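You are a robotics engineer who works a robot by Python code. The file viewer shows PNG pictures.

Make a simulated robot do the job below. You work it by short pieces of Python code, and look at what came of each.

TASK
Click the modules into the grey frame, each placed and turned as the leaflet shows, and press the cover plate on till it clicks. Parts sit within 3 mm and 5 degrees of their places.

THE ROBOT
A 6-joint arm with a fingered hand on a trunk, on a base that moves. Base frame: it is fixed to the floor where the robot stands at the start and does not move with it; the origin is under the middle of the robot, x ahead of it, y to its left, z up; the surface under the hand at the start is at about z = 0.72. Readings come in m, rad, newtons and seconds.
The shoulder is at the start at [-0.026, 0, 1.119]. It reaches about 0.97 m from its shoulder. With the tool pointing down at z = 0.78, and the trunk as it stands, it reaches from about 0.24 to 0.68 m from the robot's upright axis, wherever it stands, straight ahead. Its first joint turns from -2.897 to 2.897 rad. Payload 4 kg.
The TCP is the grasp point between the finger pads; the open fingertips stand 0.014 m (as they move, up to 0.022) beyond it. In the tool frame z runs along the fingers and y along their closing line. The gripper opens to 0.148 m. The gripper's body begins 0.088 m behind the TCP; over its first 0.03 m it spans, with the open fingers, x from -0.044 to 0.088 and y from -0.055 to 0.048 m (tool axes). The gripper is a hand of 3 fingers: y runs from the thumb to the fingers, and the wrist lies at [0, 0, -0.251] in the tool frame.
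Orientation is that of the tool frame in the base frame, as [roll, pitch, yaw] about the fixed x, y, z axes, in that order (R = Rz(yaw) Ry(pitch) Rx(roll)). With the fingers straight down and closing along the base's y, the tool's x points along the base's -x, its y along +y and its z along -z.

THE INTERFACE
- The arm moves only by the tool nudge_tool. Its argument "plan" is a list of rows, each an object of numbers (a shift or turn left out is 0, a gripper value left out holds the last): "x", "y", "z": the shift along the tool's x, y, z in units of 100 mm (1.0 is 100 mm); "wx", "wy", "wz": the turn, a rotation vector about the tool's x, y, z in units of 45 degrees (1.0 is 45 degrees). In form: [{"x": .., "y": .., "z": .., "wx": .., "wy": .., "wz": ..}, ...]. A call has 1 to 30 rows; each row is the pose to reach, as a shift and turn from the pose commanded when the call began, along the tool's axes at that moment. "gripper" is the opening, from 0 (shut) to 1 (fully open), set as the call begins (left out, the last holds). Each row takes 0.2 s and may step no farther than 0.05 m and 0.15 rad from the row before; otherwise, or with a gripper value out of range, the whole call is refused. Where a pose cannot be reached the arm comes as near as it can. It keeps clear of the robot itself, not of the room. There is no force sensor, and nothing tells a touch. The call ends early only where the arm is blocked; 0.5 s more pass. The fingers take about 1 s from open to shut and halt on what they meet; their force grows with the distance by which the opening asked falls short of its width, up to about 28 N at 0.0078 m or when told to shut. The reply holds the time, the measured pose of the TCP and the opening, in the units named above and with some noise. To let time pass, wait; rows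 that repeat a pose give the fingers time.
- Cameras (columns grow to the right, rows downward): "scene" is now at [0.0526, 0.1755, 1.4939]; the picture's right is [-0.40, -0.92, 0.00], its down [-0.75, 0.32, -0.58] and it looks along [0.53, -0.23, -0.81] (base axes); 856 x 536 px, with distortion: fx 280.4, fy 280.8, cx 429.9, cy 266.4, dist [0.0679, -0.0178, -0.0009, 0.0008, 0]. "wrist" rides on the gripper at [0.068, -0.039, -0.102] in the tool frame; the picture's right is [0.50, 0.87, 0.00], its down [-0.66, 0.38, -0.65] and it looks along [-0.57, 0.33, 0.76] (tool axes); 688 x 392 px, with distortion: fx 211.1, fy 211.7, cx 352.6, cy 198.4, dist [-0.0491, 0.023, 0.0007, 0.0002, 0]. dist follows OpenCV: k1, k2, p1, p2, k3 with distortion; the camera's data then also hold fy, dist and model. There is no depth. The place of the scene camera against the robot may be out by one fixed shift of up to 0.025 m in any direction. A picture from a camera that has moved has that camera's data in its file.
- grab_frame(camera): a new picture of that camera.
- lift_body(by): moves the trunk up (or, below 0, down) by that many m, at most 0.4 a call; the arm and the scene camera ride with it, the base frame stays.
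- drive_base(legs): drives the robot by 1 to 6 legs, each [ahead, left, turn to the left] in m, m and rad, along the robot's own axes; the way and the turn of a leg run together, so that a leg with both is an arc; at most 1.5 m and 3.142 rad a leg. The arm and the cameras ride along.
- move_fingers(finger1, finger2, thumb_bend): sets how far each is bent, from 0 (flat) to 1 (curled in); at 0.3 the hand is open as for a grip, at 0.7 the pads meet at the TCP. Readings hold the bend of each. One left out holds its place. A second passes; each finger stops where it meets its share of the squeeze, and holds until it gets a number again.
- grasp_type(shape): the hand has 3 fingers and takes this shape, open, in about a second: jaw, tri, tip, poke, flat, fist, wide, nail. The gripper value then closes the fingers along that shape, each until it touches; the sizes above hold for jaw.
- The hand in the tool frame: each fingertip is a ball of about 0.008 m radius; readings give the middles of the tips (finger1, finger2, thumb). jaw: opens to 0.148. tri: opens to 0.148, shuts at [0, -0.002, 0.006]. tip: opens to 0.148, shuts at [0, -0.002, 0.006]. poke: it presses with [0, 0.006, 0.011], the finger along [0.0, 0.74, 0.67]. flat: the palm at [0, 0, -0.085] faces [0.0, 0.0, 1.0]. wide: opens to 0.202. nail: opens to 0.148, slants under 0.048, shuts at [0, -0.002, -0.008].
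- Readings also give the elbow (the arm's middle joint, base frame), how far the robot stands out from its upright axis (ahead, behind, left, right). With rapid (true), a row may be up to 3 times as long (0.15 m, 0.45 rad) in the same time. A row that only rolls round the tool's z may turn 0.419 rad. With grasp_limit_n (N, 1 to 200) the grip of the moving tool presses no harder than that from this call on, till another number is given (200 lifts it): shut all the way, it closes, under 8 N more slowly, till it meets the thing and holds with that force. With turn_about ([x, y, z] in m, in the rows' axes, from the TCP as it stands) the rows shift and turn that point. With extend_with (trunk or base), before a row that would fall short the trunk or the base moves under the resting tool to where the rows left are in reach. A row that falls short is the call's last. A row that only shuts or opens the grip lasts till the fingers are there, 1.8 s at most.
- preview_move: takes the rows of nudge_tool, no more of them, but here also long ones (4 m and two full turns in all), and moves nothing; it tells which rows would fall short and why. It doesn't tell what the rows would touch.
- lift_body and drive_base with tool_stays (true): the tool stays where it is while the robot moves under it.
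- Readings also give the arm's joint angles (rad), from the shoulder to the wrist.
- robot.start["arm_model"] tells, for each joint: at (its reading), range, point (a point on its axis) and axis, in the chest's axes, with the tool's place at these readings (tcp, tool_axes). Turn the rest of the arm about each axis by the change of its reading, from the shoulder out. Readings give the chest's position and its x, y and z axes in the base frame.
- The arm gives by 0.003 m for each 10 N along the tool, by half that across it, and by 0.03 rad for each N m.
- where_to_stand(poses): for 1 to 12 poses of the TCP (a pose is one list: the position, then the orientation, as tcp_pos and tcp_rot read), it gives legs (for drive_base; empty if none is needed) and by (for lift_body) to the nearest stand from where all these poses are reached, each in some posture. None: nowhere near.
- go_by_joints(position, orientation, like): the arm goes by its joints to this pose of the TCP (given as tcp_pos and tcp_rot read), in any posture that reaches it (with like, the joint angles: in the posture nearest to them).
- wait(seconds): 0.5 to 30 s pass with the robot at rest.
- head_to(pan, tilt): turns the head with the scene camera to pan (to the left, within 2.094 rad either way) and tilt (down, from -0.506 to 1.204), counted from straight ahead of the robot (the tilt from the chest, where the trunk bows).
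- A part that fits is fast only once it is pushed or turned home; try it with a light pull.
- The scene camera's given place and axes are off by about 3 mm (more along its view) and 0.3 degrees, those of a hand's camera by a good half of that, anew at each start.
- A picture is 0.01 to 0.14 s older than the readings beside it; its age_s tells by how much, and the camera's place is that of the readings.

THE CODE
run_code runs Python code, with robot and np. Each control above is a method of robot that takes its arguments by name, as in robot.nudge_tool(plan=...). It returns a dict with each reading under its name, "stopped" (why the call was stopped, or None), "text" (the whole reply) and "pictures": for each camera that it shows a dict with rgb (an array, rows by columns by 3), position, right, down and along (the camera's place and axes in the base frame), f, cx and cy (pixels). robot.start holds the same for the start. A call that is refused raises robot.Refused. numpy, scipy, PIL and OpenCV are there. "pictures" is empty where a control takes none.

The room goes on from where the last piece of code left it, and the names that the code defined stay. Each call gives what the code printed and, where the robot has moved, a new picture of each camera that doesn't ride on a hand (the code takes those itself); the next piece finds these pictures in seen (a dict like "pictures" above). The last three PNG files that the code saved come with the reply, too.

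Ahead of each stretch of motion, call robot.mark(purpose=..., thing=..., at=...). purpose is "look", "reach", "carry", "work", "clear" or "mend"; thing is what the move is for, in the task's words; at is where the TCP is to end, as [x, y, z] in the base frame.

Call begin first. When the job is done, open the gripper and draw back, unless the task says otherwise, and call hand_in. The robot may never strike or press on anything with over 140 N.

Request:
begin()

```text
The code runs in /workdir/runs/start0.
time_s: 0.0
tcp_pos: [0.3456, -0.2223, 1.0402]
tcp_rot: [-3.141, 0.0, 3.141]
grip_width: 0.148
shape: jaw
bend: [0.3, 0.3, 0.3]
fingertips: [[0.0708, 0.0402, 0.0056], [-0.0708, 0.0417, 0.0056], [-0.0005, -0.0816, 0.0064]]
joint angles: [0.572, 0.152, 0.0, 1.957, 0.094, 0.92, -2.196]
elbow: [0.1027, -0.0508, 1.4682]
trunk travel left (down, up): [-0.27, 0.047]
robot x, y, heading: [0.0007, 0.0007, -0.003]
stands out: [0.429, 0.282, 0.354, 0.313]
chest position: [-0.0556, -0.0004, 1.1232]
chest axes: [[0.9905, 0.0, -0.1378], [0.0, 1.0, 0.0], [0.1378, 0.0, 0.9905]]
head pan, tilt: [-0.407, 0.951]
at 0 s; pictures: scene
```

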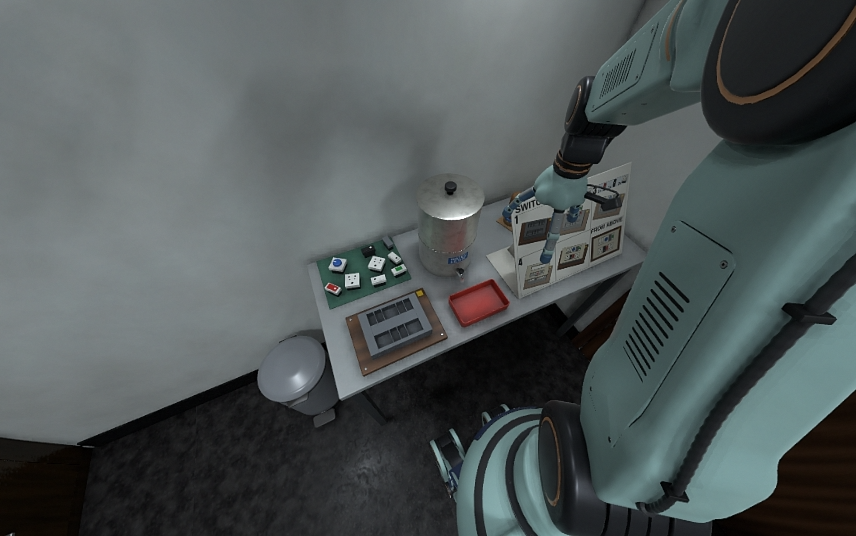

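```python
from PIL import Image
import cv2, json
print(robot.start.keys())
for k,v in robot.start.items():
    if k not in ('pictures','text'): print(k, v)
p=robot.start['pictures']['scene']
print({k:v for k,v in p.items() if k!='rgb'})
def crop(p,box,s,name):
    im=Image.fromarray(p['rgb']).crop(box); im=im.resize((im.width*s,im.height*s),Image.BICUBIC); im.save(name)
crop(p,(300,220,470,390),6,'a.png')
crop(p,(480,150,660,310),6,'b.png')
w=robot.grab_frame(camera='wrist')
print(w.keys())
w=w['pictures']['wrist']
print({k:v for k,v in w.items() if k!='rgb'})
crop(w,(0,0,688,392),2,'c.png')
```

```text
dict_keys(['stopped', 'text', 'time_s', 'tcp_pos', 'tcp_rot', 'grip_width', 'shape', 'bend', 'fingertips', 'joint angles', 'elbow', 'trunk travel left (down, up)', 'robot x, y, heading', 'stands out', 'chest position', 'chest axes', 'head pan, tilt', 'pictures', 'arm_model'])
stopped None
time_s 0.0
tcp_pos [0.3456, -0.2223, 1.0402]
tcp_rot [-3.141, 0.0, 3.141]
grip_width 0.148
shape jaw
bend [0.3, 0.3, 0.3]
fingertips [[0.0708, 0.0402, 0.0056], [-0.0708, 0.0417, 0.0056], [-0.0005, -0.0816, 0.0064]]
joint angles [0.572, 0.152, 0.0, 1.957, 0.094, 0.92, -2.196]
elbow [0.1027, -0.0508, 1.4682]
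trunk travel left (down, up) [-0.27, 0.047]
robot x, y, heading [0.0007, 0.0007, -0.003]
stands out [0.429, 0.282, 0.354, 0.313]
chest position [-0.0556, -0.0004, 1.1232]
chest axes [[0.9905, 0.0, -0.1378], [0.0, 1.0, 0.0], [0.1378, 0.0, 0.9905]]
head pan, tilt [-0.407, 0.951]
arm_model {'at': [0.57212, 0.15097, 0.0, 1.95651, 0.0939, 0.91979, -2.19562], 'range': [[-2.86234, 2.86234], [-1.46608, 2.05949], [0.0, 0.0], [0.03491, 2.56563], [-2.86234, 2.86234], [-2.00713, 2.00713], [-3.00197, 3.00197]], 'point': [[0.03, 0.0, -0.1675], [0.03, 0.0, 0.0], [0.0442, -0.0091, 0.111], [0.109, -0.0508, 0.3644], [0.2052, -0.1128, 0.3406], [0.375, -0.2222, 0.2204], [0.3847, -0.2222, 0.1511]], 'axis': [[0.0, 0.0, -1.0], [0.5414, 0.8408, 0.0], [0.0, 0.0, 0.0], [0.5414, 0.8408, 0.0], [0.7226, -0.4653, -0.5113], [0.5793, 0.8111, 0.0806], [0.1379, 0.0, -0.9904]], 'slides': [False, False, False, False, False, False, False], 'tcp': [0.4096, -0.2222, -0.0279], 'tool_axes': [[-0.9904, 0.0, -0.1379], [0.0, 1.0, 0.0], [0.1379, 0.0, -0.9904]]}
{'position': array([0.0526, 0.1755, 1.4939]), 'right': array([-0.3958, -0.9183,  0.    ]), 'down': array([-0.7479,  0.3224, -0.5803]), 'along': array([ 0.5329, -0.2297, -0.8144]), 'f': 280.4, 'cx': 429.9, 'cy': 266.4, 'fy': 280.8, 'dist': array([ 0.0679, -0.0178, -0.0009,  0.0008,  0.    ]), 'model': 'radial', 'age_s': 0.045}
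dict_keys(['stopped', 'text', 'taken', 'pictures'])
{'position': array([ 0.278 , -0.2615,  1.1415]), 'right': array([-0.5   ,  0.866 ,  0.0013]), 'down': array([0.6555, 0.3775, 0.654 ]), 'along': array([ 0.5659,  0.3279, -0.7565]), 'f': 211.1, 'cx': 352.6, 'cy': 198.4, 'fy': 211.7, 'dist': array([-0.0491,  0.023 ,  0.0007,  0.0002,  0.    ]), 'model': 'radial', 'age_s': 0.039}
at 0 s; pictures: a.png, b.png, c.png
```

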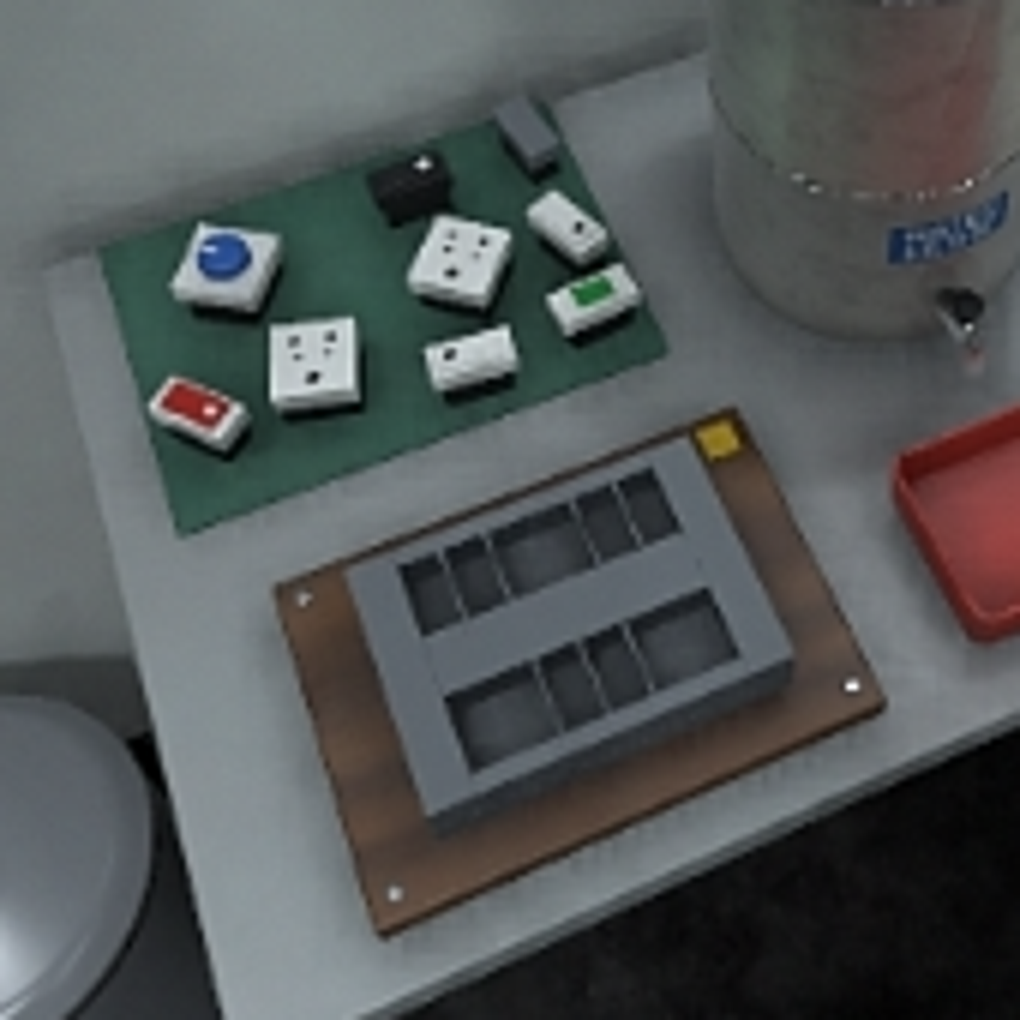

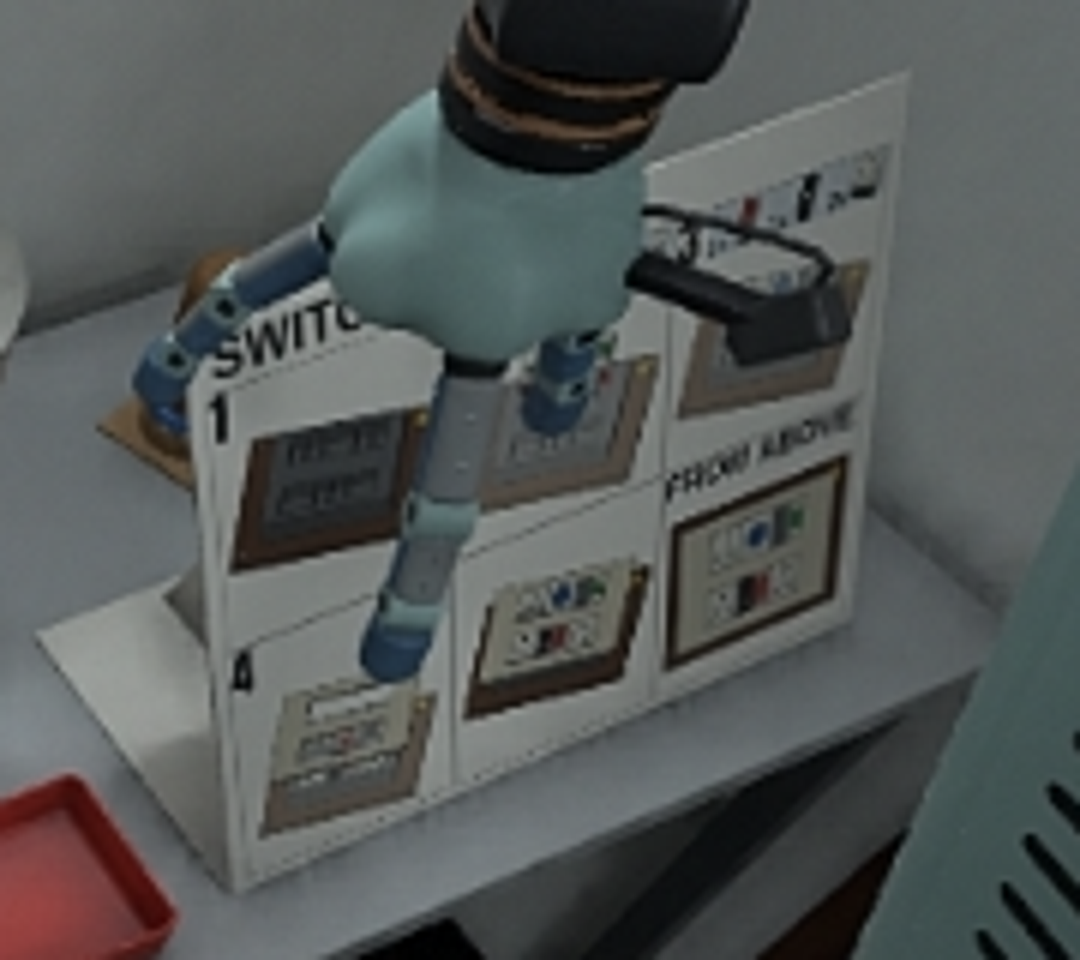

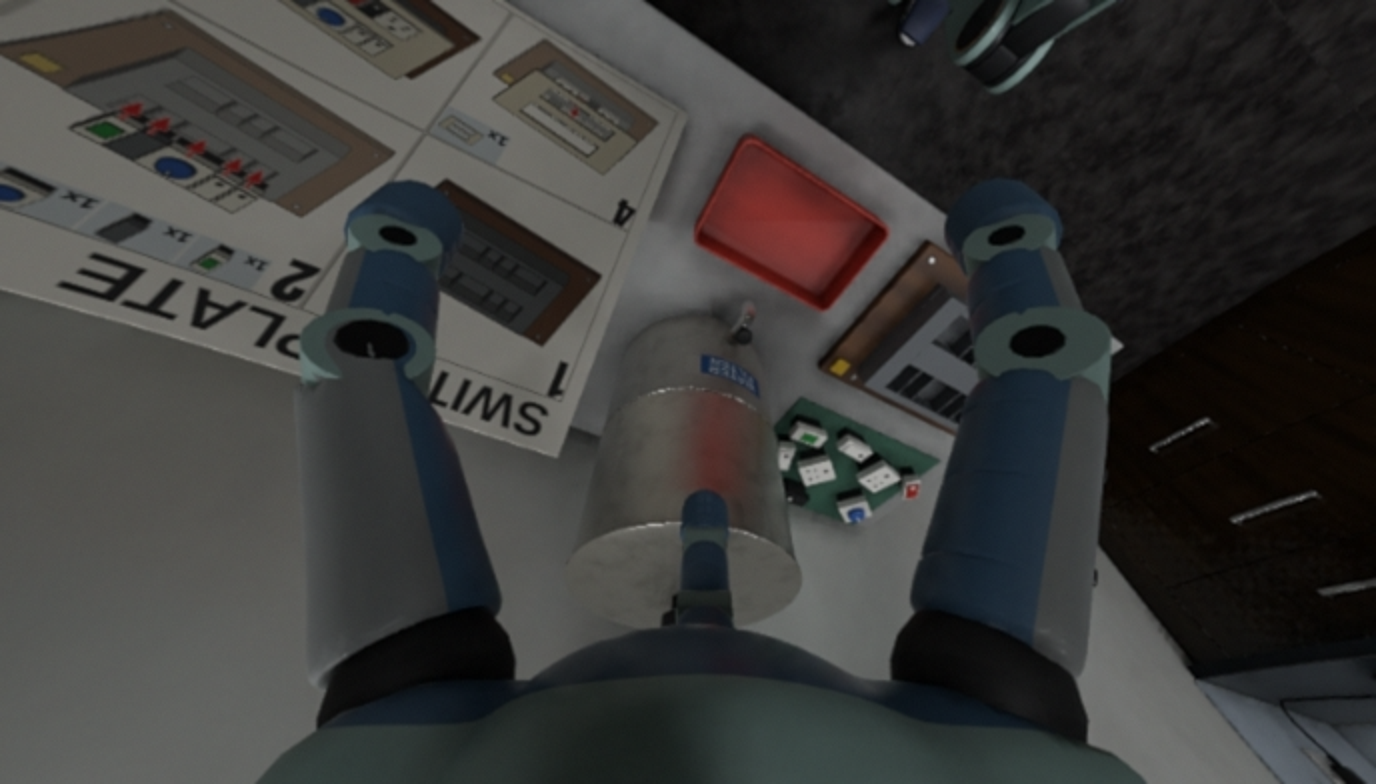

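```python
from scipy.spatial.transform import Rotation as Rot
def grab(cam,n=6):
    fs=[robot.grab_frame(camera=cam)['pictures'][cam] for _ in range(n)]
    p=dict(fs[-1]); p['rgb']=np.clip(np.mean([f['rgb'].astype(float) for f in fs],0)+.5,0,255).astype(np.uint8)
    p['position']=np.mean([f['position'] for f in fs],0)
    for k in('right','down','along'): p[k]=np.mean([f[k] for f in fs],0)
    return p
def Kd(p): return np.array([[p['f'],0,p['cx']],[0,p['fy'],p['cy']],[0,0,1.]]),np.array(p['dist'],float)
def Rc(p): return np.array([p['right'],p['down'],p['along']],float)
def proj(p,P):
    P=np.asarray(P,float); sh=P.shape[:-1]
    Q=(P.reshape(-1,3)-p['position'])@Rc(p).T
    x=Q[:,0]/Q[:,2]; y=Q[:,1]/Q[:,2]; k1,k2,p1,p2,k3=p['dist']; r2=x*x+y*y
    g=1+k1*r2+k2*r2**2+k3*r2**3
    xd=x*g+2*p1*x*y+p2*(r2+2*x*x); yd=y*g+p1*(r2+2*y*y)+2*p2*x*y
    uv=np.stack([p['f']*xd+p['cx'],p['fy']*yd+p['cy']],-1)
    uv[(Q[:,2]<=0)|(r2>5)]=-1e4
    return uv.reshape(sh+(2,))
def ray(p,uv):
    K,d=Kd(p); uv=np.asarray(uv,float).reshape(-1,1,2)
    n=cv2.undistortPointsIter(uv,K,d,None,None,(cv2.TERM_CRITERIA_COUNT|cv2.TERM_CRITERIA_EPS,100,1e-10)).reshape(-1,2)
    v=np.c_[n,np.ones(len(n))]@Rc(p); return v/np.linalg.norm(v,axis=1,keepdims=True)
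def onz(p,uv,z):
    v=ray(p,uv); t=(z-p['position'][2])/v[:,2]; return p['position']+v*t[:,None]
def rect(p,O,U,V,w,h,res,gain=1.0,interp=cv2.INTER_CUBIC):
    a=(np.arange(int(w/res))+.5)*res; b=(np.arange(int(h/res))+.5)*res
    A,B=np.meshgrid(a,b); P=np.array(O)+A[...,None]*np.array(U)+B[...,None]*np.array(V)
    uv=proj(p,P).astype(np.float32)
    im=cv2.remap(p['rgb'],uv[...,0],uv[...,1],interp)
    return np.clip(im.astype(float)*gain,0,255).astype(np.uint8)
def top(p,x0,x1,y0,y1,z,res,gain=1.0):
    # picture up = +x, picture right = -y
    return rect(p,[x1,y1,z],[0,-1,0],[-1,0,0],y1-y0,x1-x0,res,gain)
def save(a,n): Image.fromarray(a).save(n)
def tri(obs):
    A=np.zeros((3,3));b=np.zeros(3)
    for p,uv in obs:
        v=ray(p,uv)[0]; M=np.eye(3)-np.outer(v,v); A+=M; b+=M@p['position']
    X=np.linalg.solve(A,b); return X,[np.round(proj(p,X)-np.array(uv),1) for p,uv in obs]
S0=grab('scene',10); W0=grab('wrist',10)
save(top(S0,0.25,0.9,-0.8,0.45,0.72,0.001,1.4),'a.png')
print(tri([(S0,(300+717/6,220+439/6)),(W0,(841/2,366/2))]))
print(tri([(S0,(480+237/6,150+890/6)),(W0,(686/2,111/2))]))
print(tri([(S0,(480+195/6,150+368/6)),(W0,(557/2,456/2))]))
print(tri([(S0,(300+665/6,220+350/6)),(W0,(803/2,397/2))]))
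print(onz(S0,[(480+237/6,150+890/6),(480+852/6,150+622/6)],0.72))
im=np.clip(W0['rgb'].astype(float)*1.8,0,255).astype(np.uint8)[::-1,::-1]
save(cv2.resize(im[150:,330:],None,fx=4,fy=4,interpolation=cv2.INTER_CUBIC),'b.png')
crop(S0,(470,160,560,270),9,'c.png')
```

```text
(array([0.4618442 , 0.03199862, 0.7375004 ]), [array([0.6, 1.3]), array([-0.7,  1.7])])
(array([ 0.33028952, -0.24987405,  0.72424846]), [array([1.4, 1.1]), array([-0.2,  3.5])])
(array([ 0.47342937, -0.24173738,  0.97831235]), [array([ 0.2, -2.4]), array([ 3.6, -4.3])])
(array([0.53339841, 0.03440296, 0.72139807]), [array([0.5, 1.3]), array([-0.7,  1.6])])
[[ 0.3366406  -0.25050571  0.72      ]
 [ 0.34874554 -0.66364023  0.72      ]]
at 0 s; pictures: a.png, b.png, c.png
```

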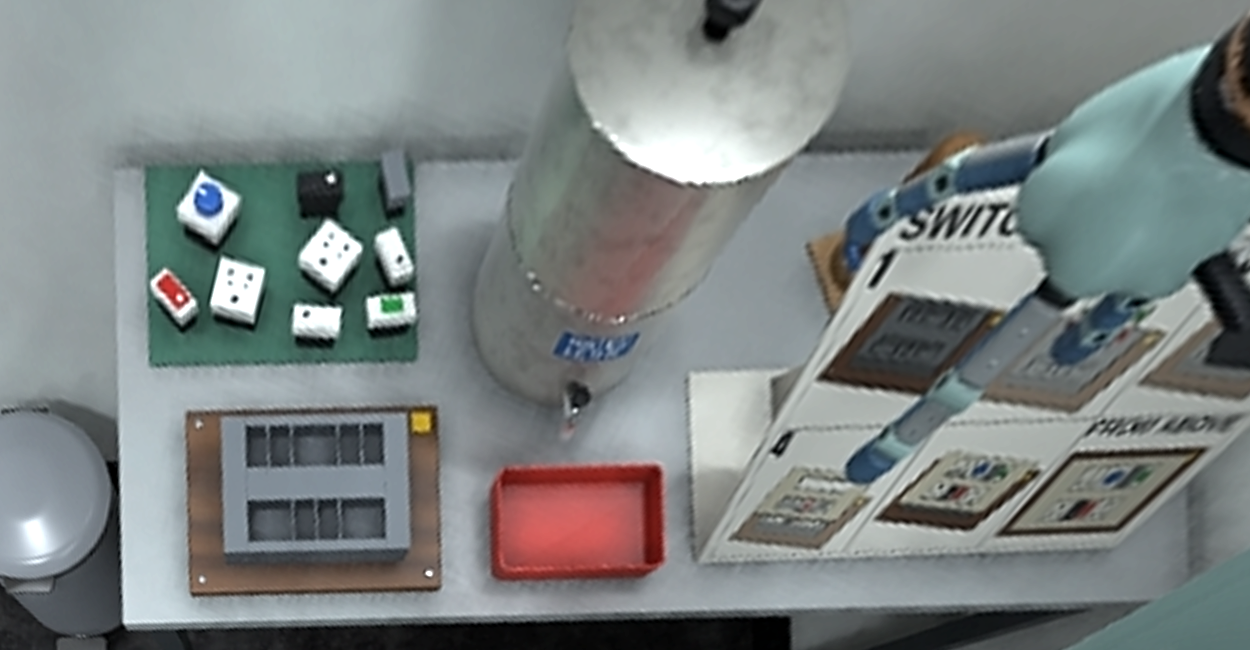

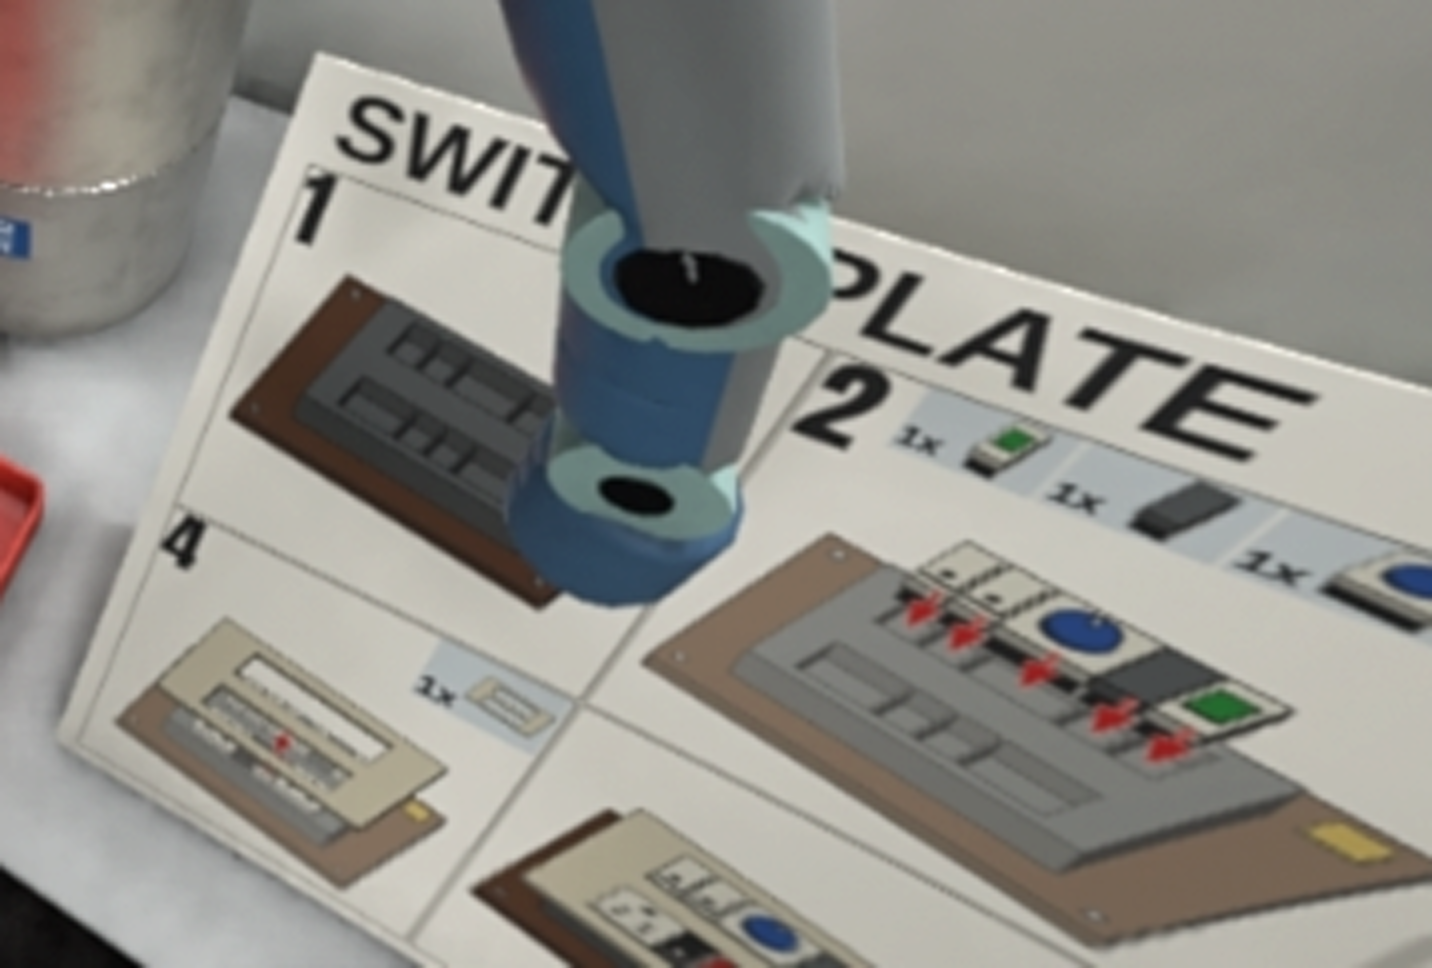

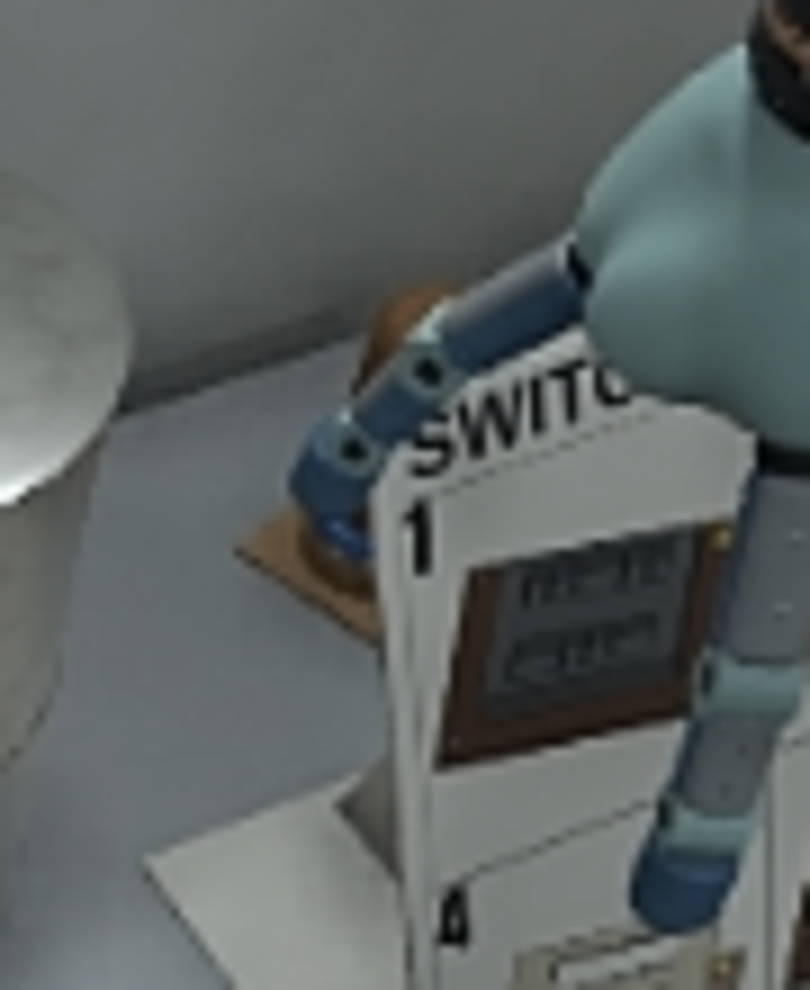

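```python
def gam(a,g=0.6): return (255*(a/255.)**g).astype(np.uint8)
save(cv2.resize(gam(S0['rgb']),None,fx=2,fy=2,interpolation=cv2.INTER_CUBIC),'a.png')
BL=np.array([0.3366,-0.2505,0.72]);BR=np.array([0.3487,-0.6636,0.72])
U=(BR-BL)/np.linalg.norm(BR-BL)
print(tri([(S0,(470+378/9,160+478/9)),(W0,(687-(330+318/4),391-(150+52/4)))]))
TL=tri([(S0,(470+378/9,160+478/9)),(W0,(687-(330+318/4),391-(150+52/4)))])[0]
V=BL-TL; V-=U*(V@U); h=np.linalg.norm(V); V/=h; print(h,V)
save(rect(S0,BL-V*(h+.01)-U*.01,U,V,0.44,h+.02,0.0003,1.7),'b.png')
save(rect(W0,BL-V*(h+.01)-U*.01,U,V,0.44,h+.02,0.0003,1.7),'c.png')
```

```text
(array([ 0.47376496, -0.24171494,  0.97535932]), [array([ 0.4, -3.4]), array([ 5.2, -6.1])])
0.28996047701725647 [-0.47352826 -0.01386999 -0.88066941]
at 0 s; pictures: a.png, b.png, c.png
```

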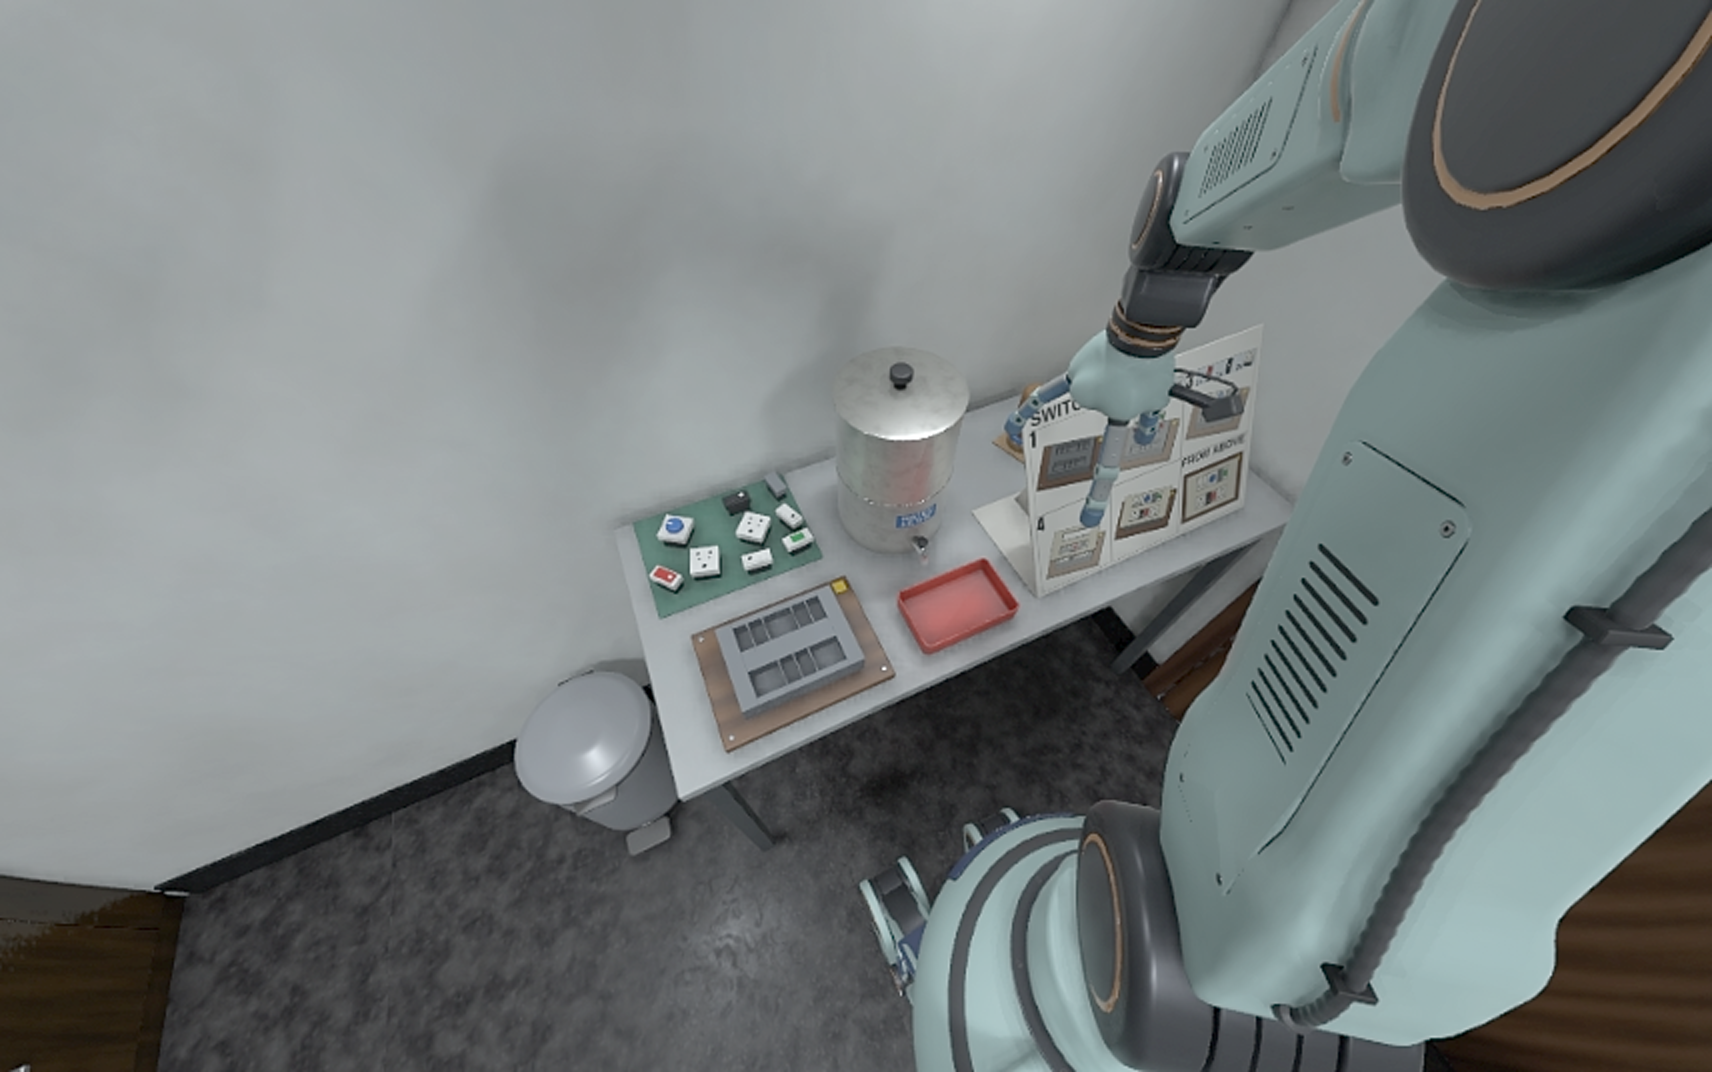

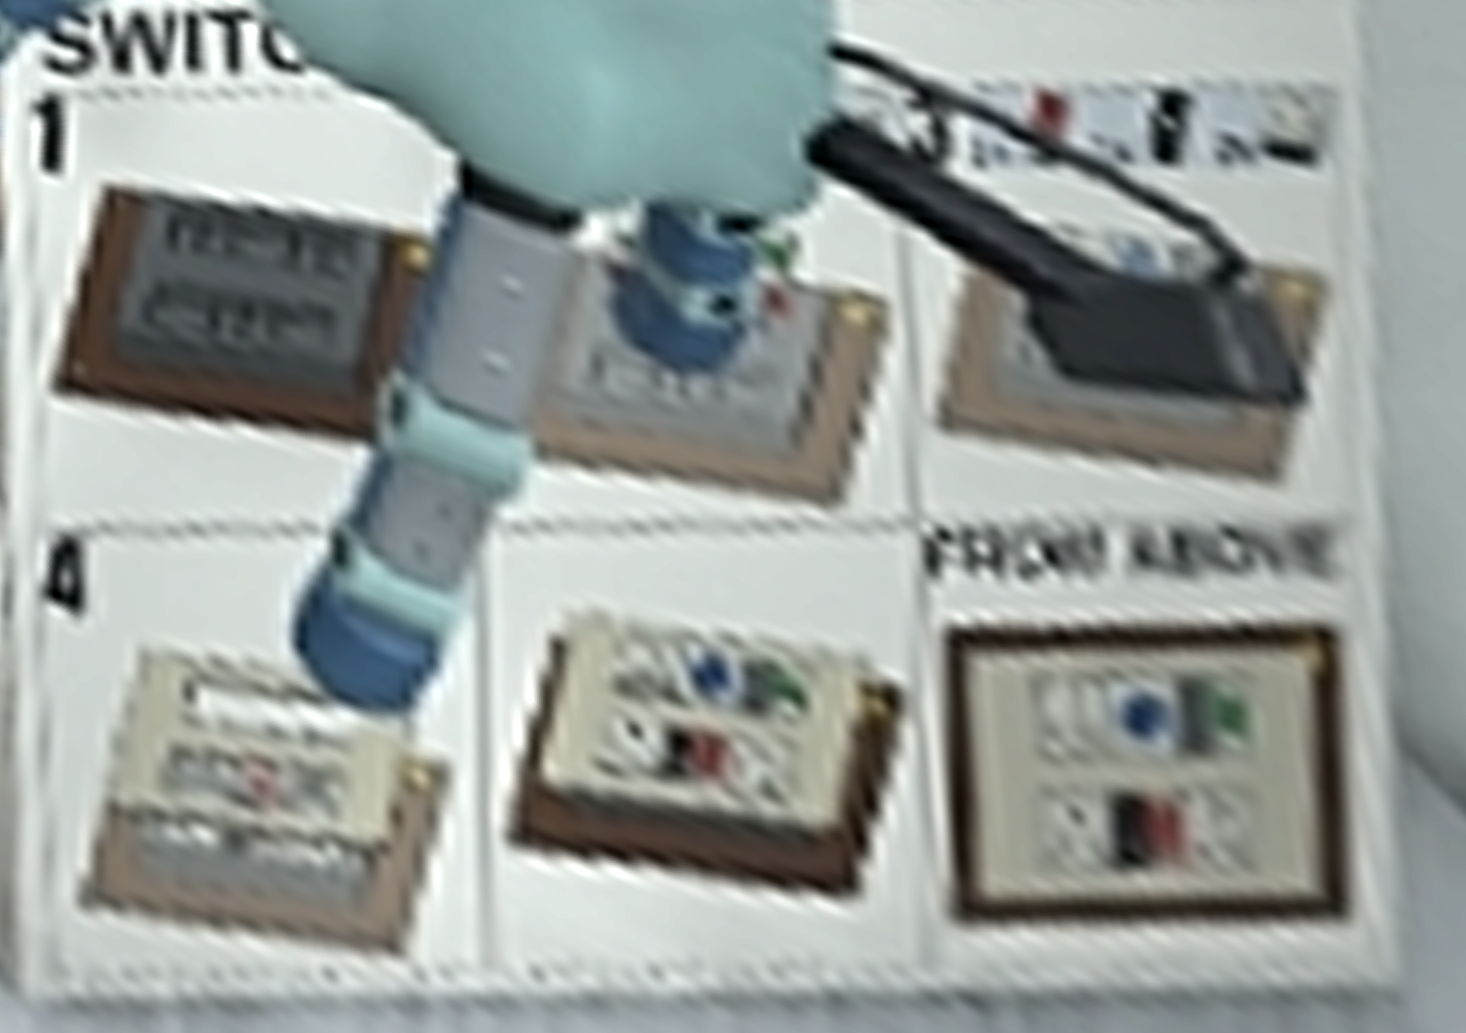

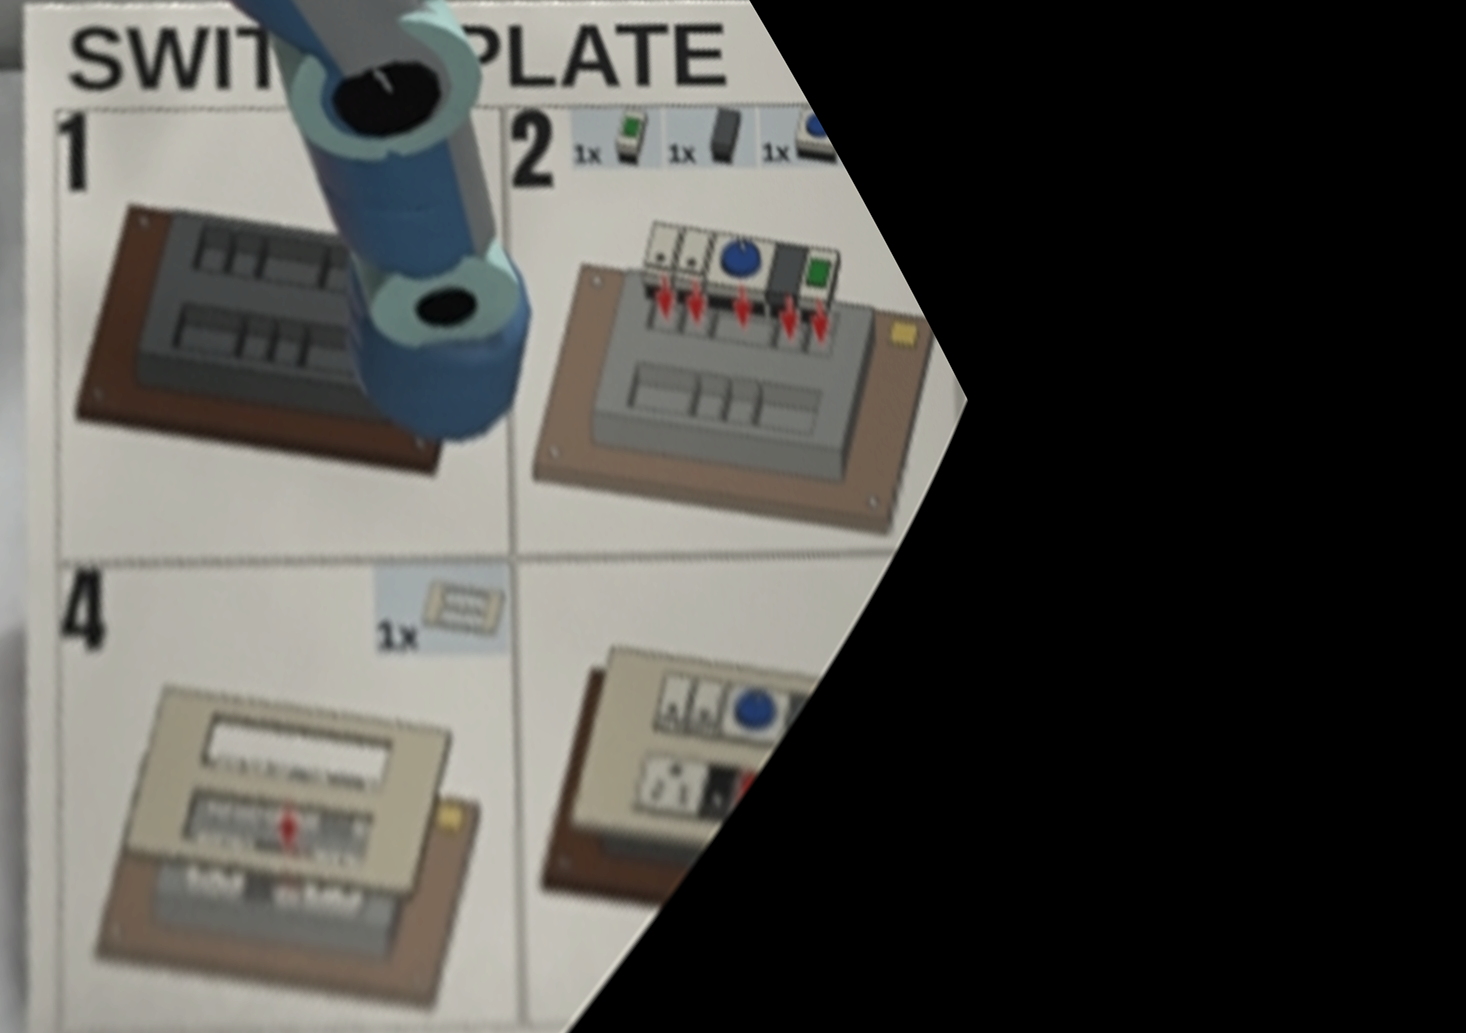

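```python
robot.mark(purpose="look",thing="cover plate",at=[0.3456,-0.2223,1.0402])
r=robot.head_to(pan=1.5,tilt=0.6)
print(r['text'])
S1=grab('scene',4)
save(cv2.resize(gam(S1['rgb']),None,fx=2,fy=2,interpolation=cv2.INTER_CUBIC),'a.png')
```

```text
time_s: 2.3
tcp_pos: [0.3456, -0.2223, 1.0402]
tcp_rot: [-3.141, 0.0, 3.141]
grip_width: 0.148
shape: jaw
bend: [0.3, 0.3, 0.3]
fingertips: [[0.0708, 0.0402, 0.0056], [-0.0708, 0.0417, 0.0056], [-0.0005, -0.0816, 0.0064]]
joint angles: [0.572, 0.152, 0.0, 1.957, 0.094, 0.92, -2.196]
elbow: [0.1027, -0.0508, 1.4682]
trunk travel left (down, up): [-0.27, 0.047]
robot x, y, heading: [0.0007, 0.0007, -0.003]
stands out: [0.429, 0.282, 0.386, 0.313]
chest position: [-0.0556, -0.0004, 1.1232]
chest axes: [[0.9905, 0.0, -0.1378], [0.0, 1.0, 0.0], [0.1378, 0.0, 0.9905]]
head pan, tilt: [1.497, 0.599]
at 2 s; pictures: scene, a.png
```

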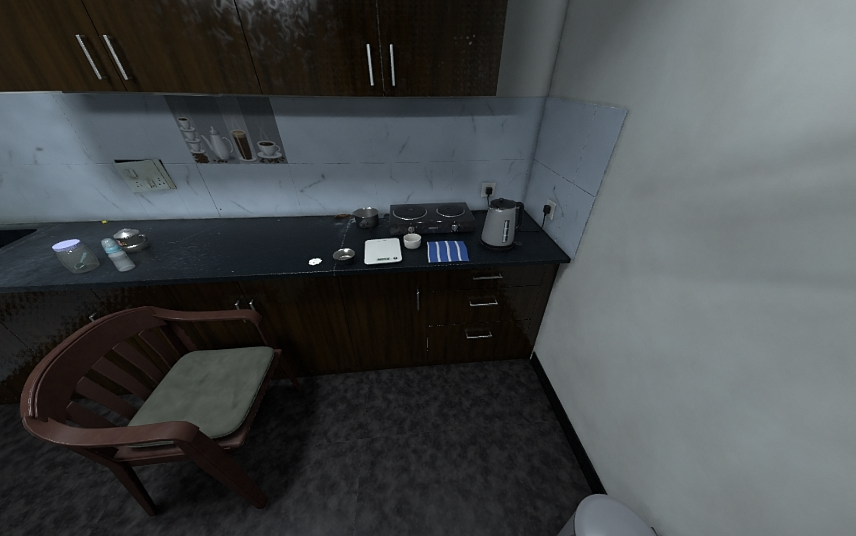

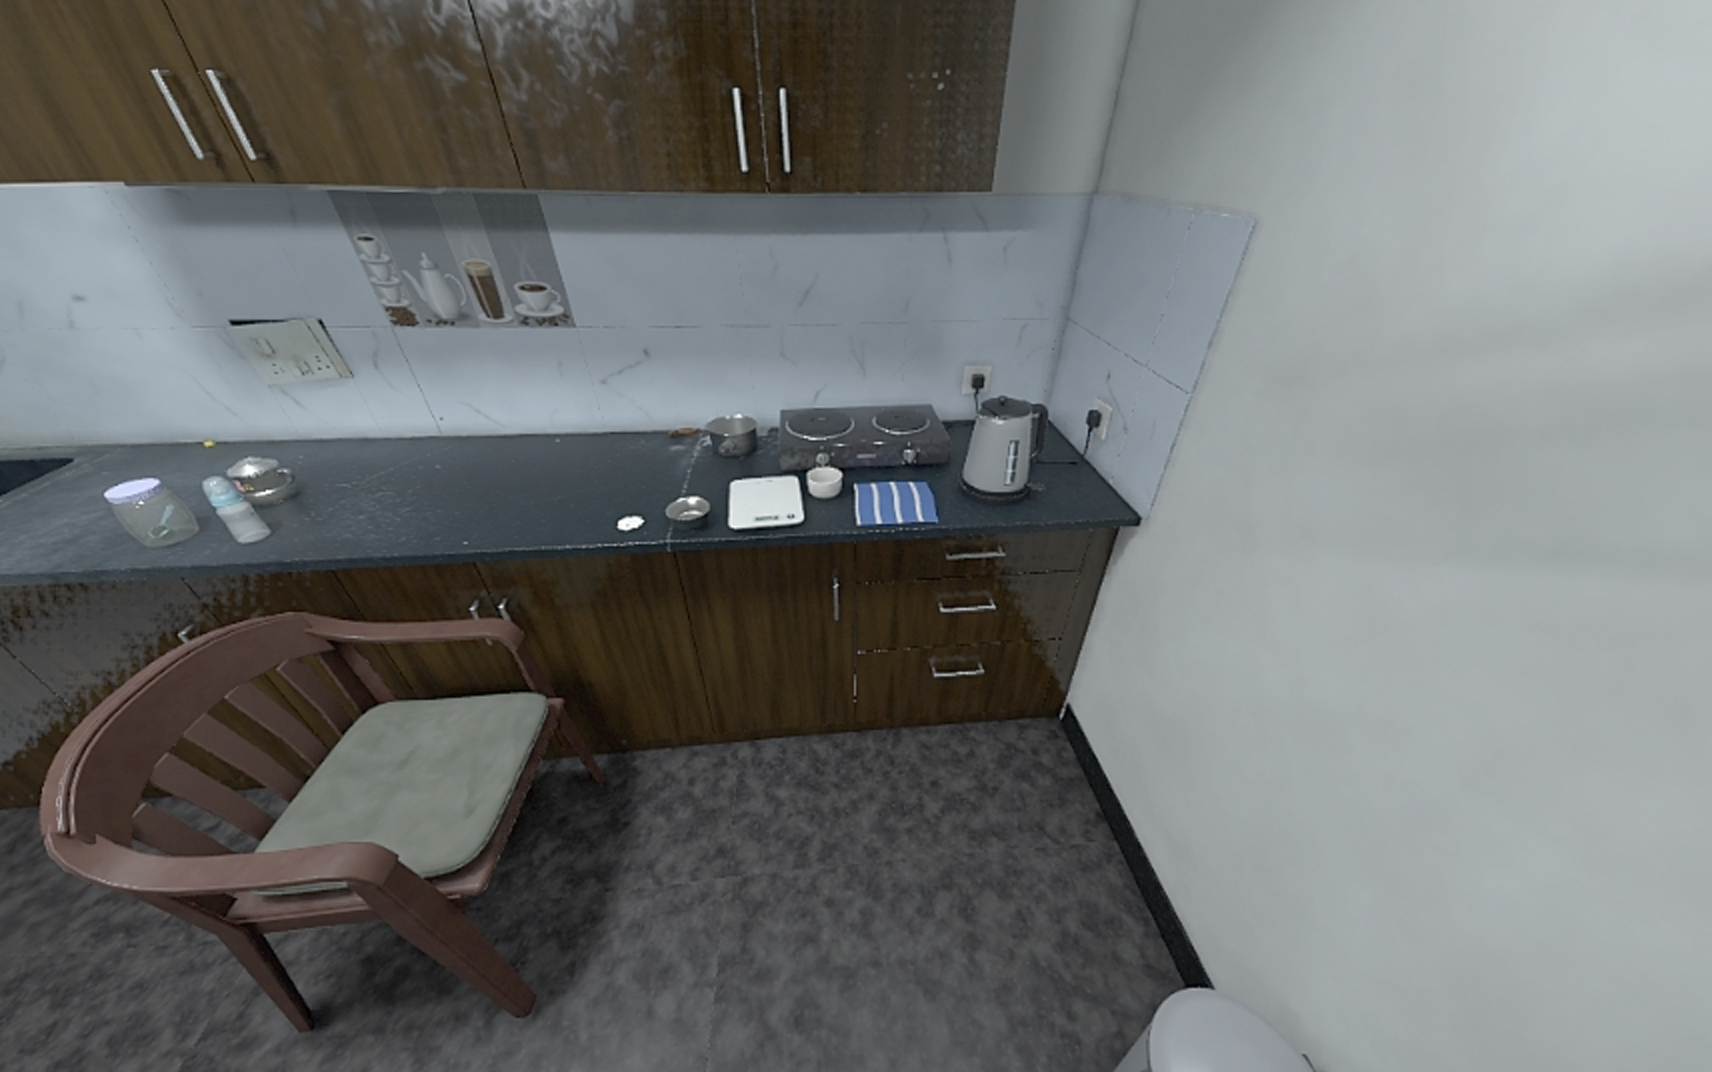

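```python
r=robot.head_to(pan=-1.7,tilt=0.6)
S2=grab('scene',4)
print(S2['position'])
save(cv2.resize(gam(S2['rgb']),None,fx=2,fy=2,interpolation=cv2.INTER_CUBIC),'a.png')
save(cv2.resize(gam(S1['rgb'])[120:330,0:600],None,fx=3,fy=3,interpolation=cv2.INTER_CUBIC),'b.png')
```

```text
[-0.0413  0.1018  1.5288]
at 5 s; pictures: scene, a.png, b.png
```

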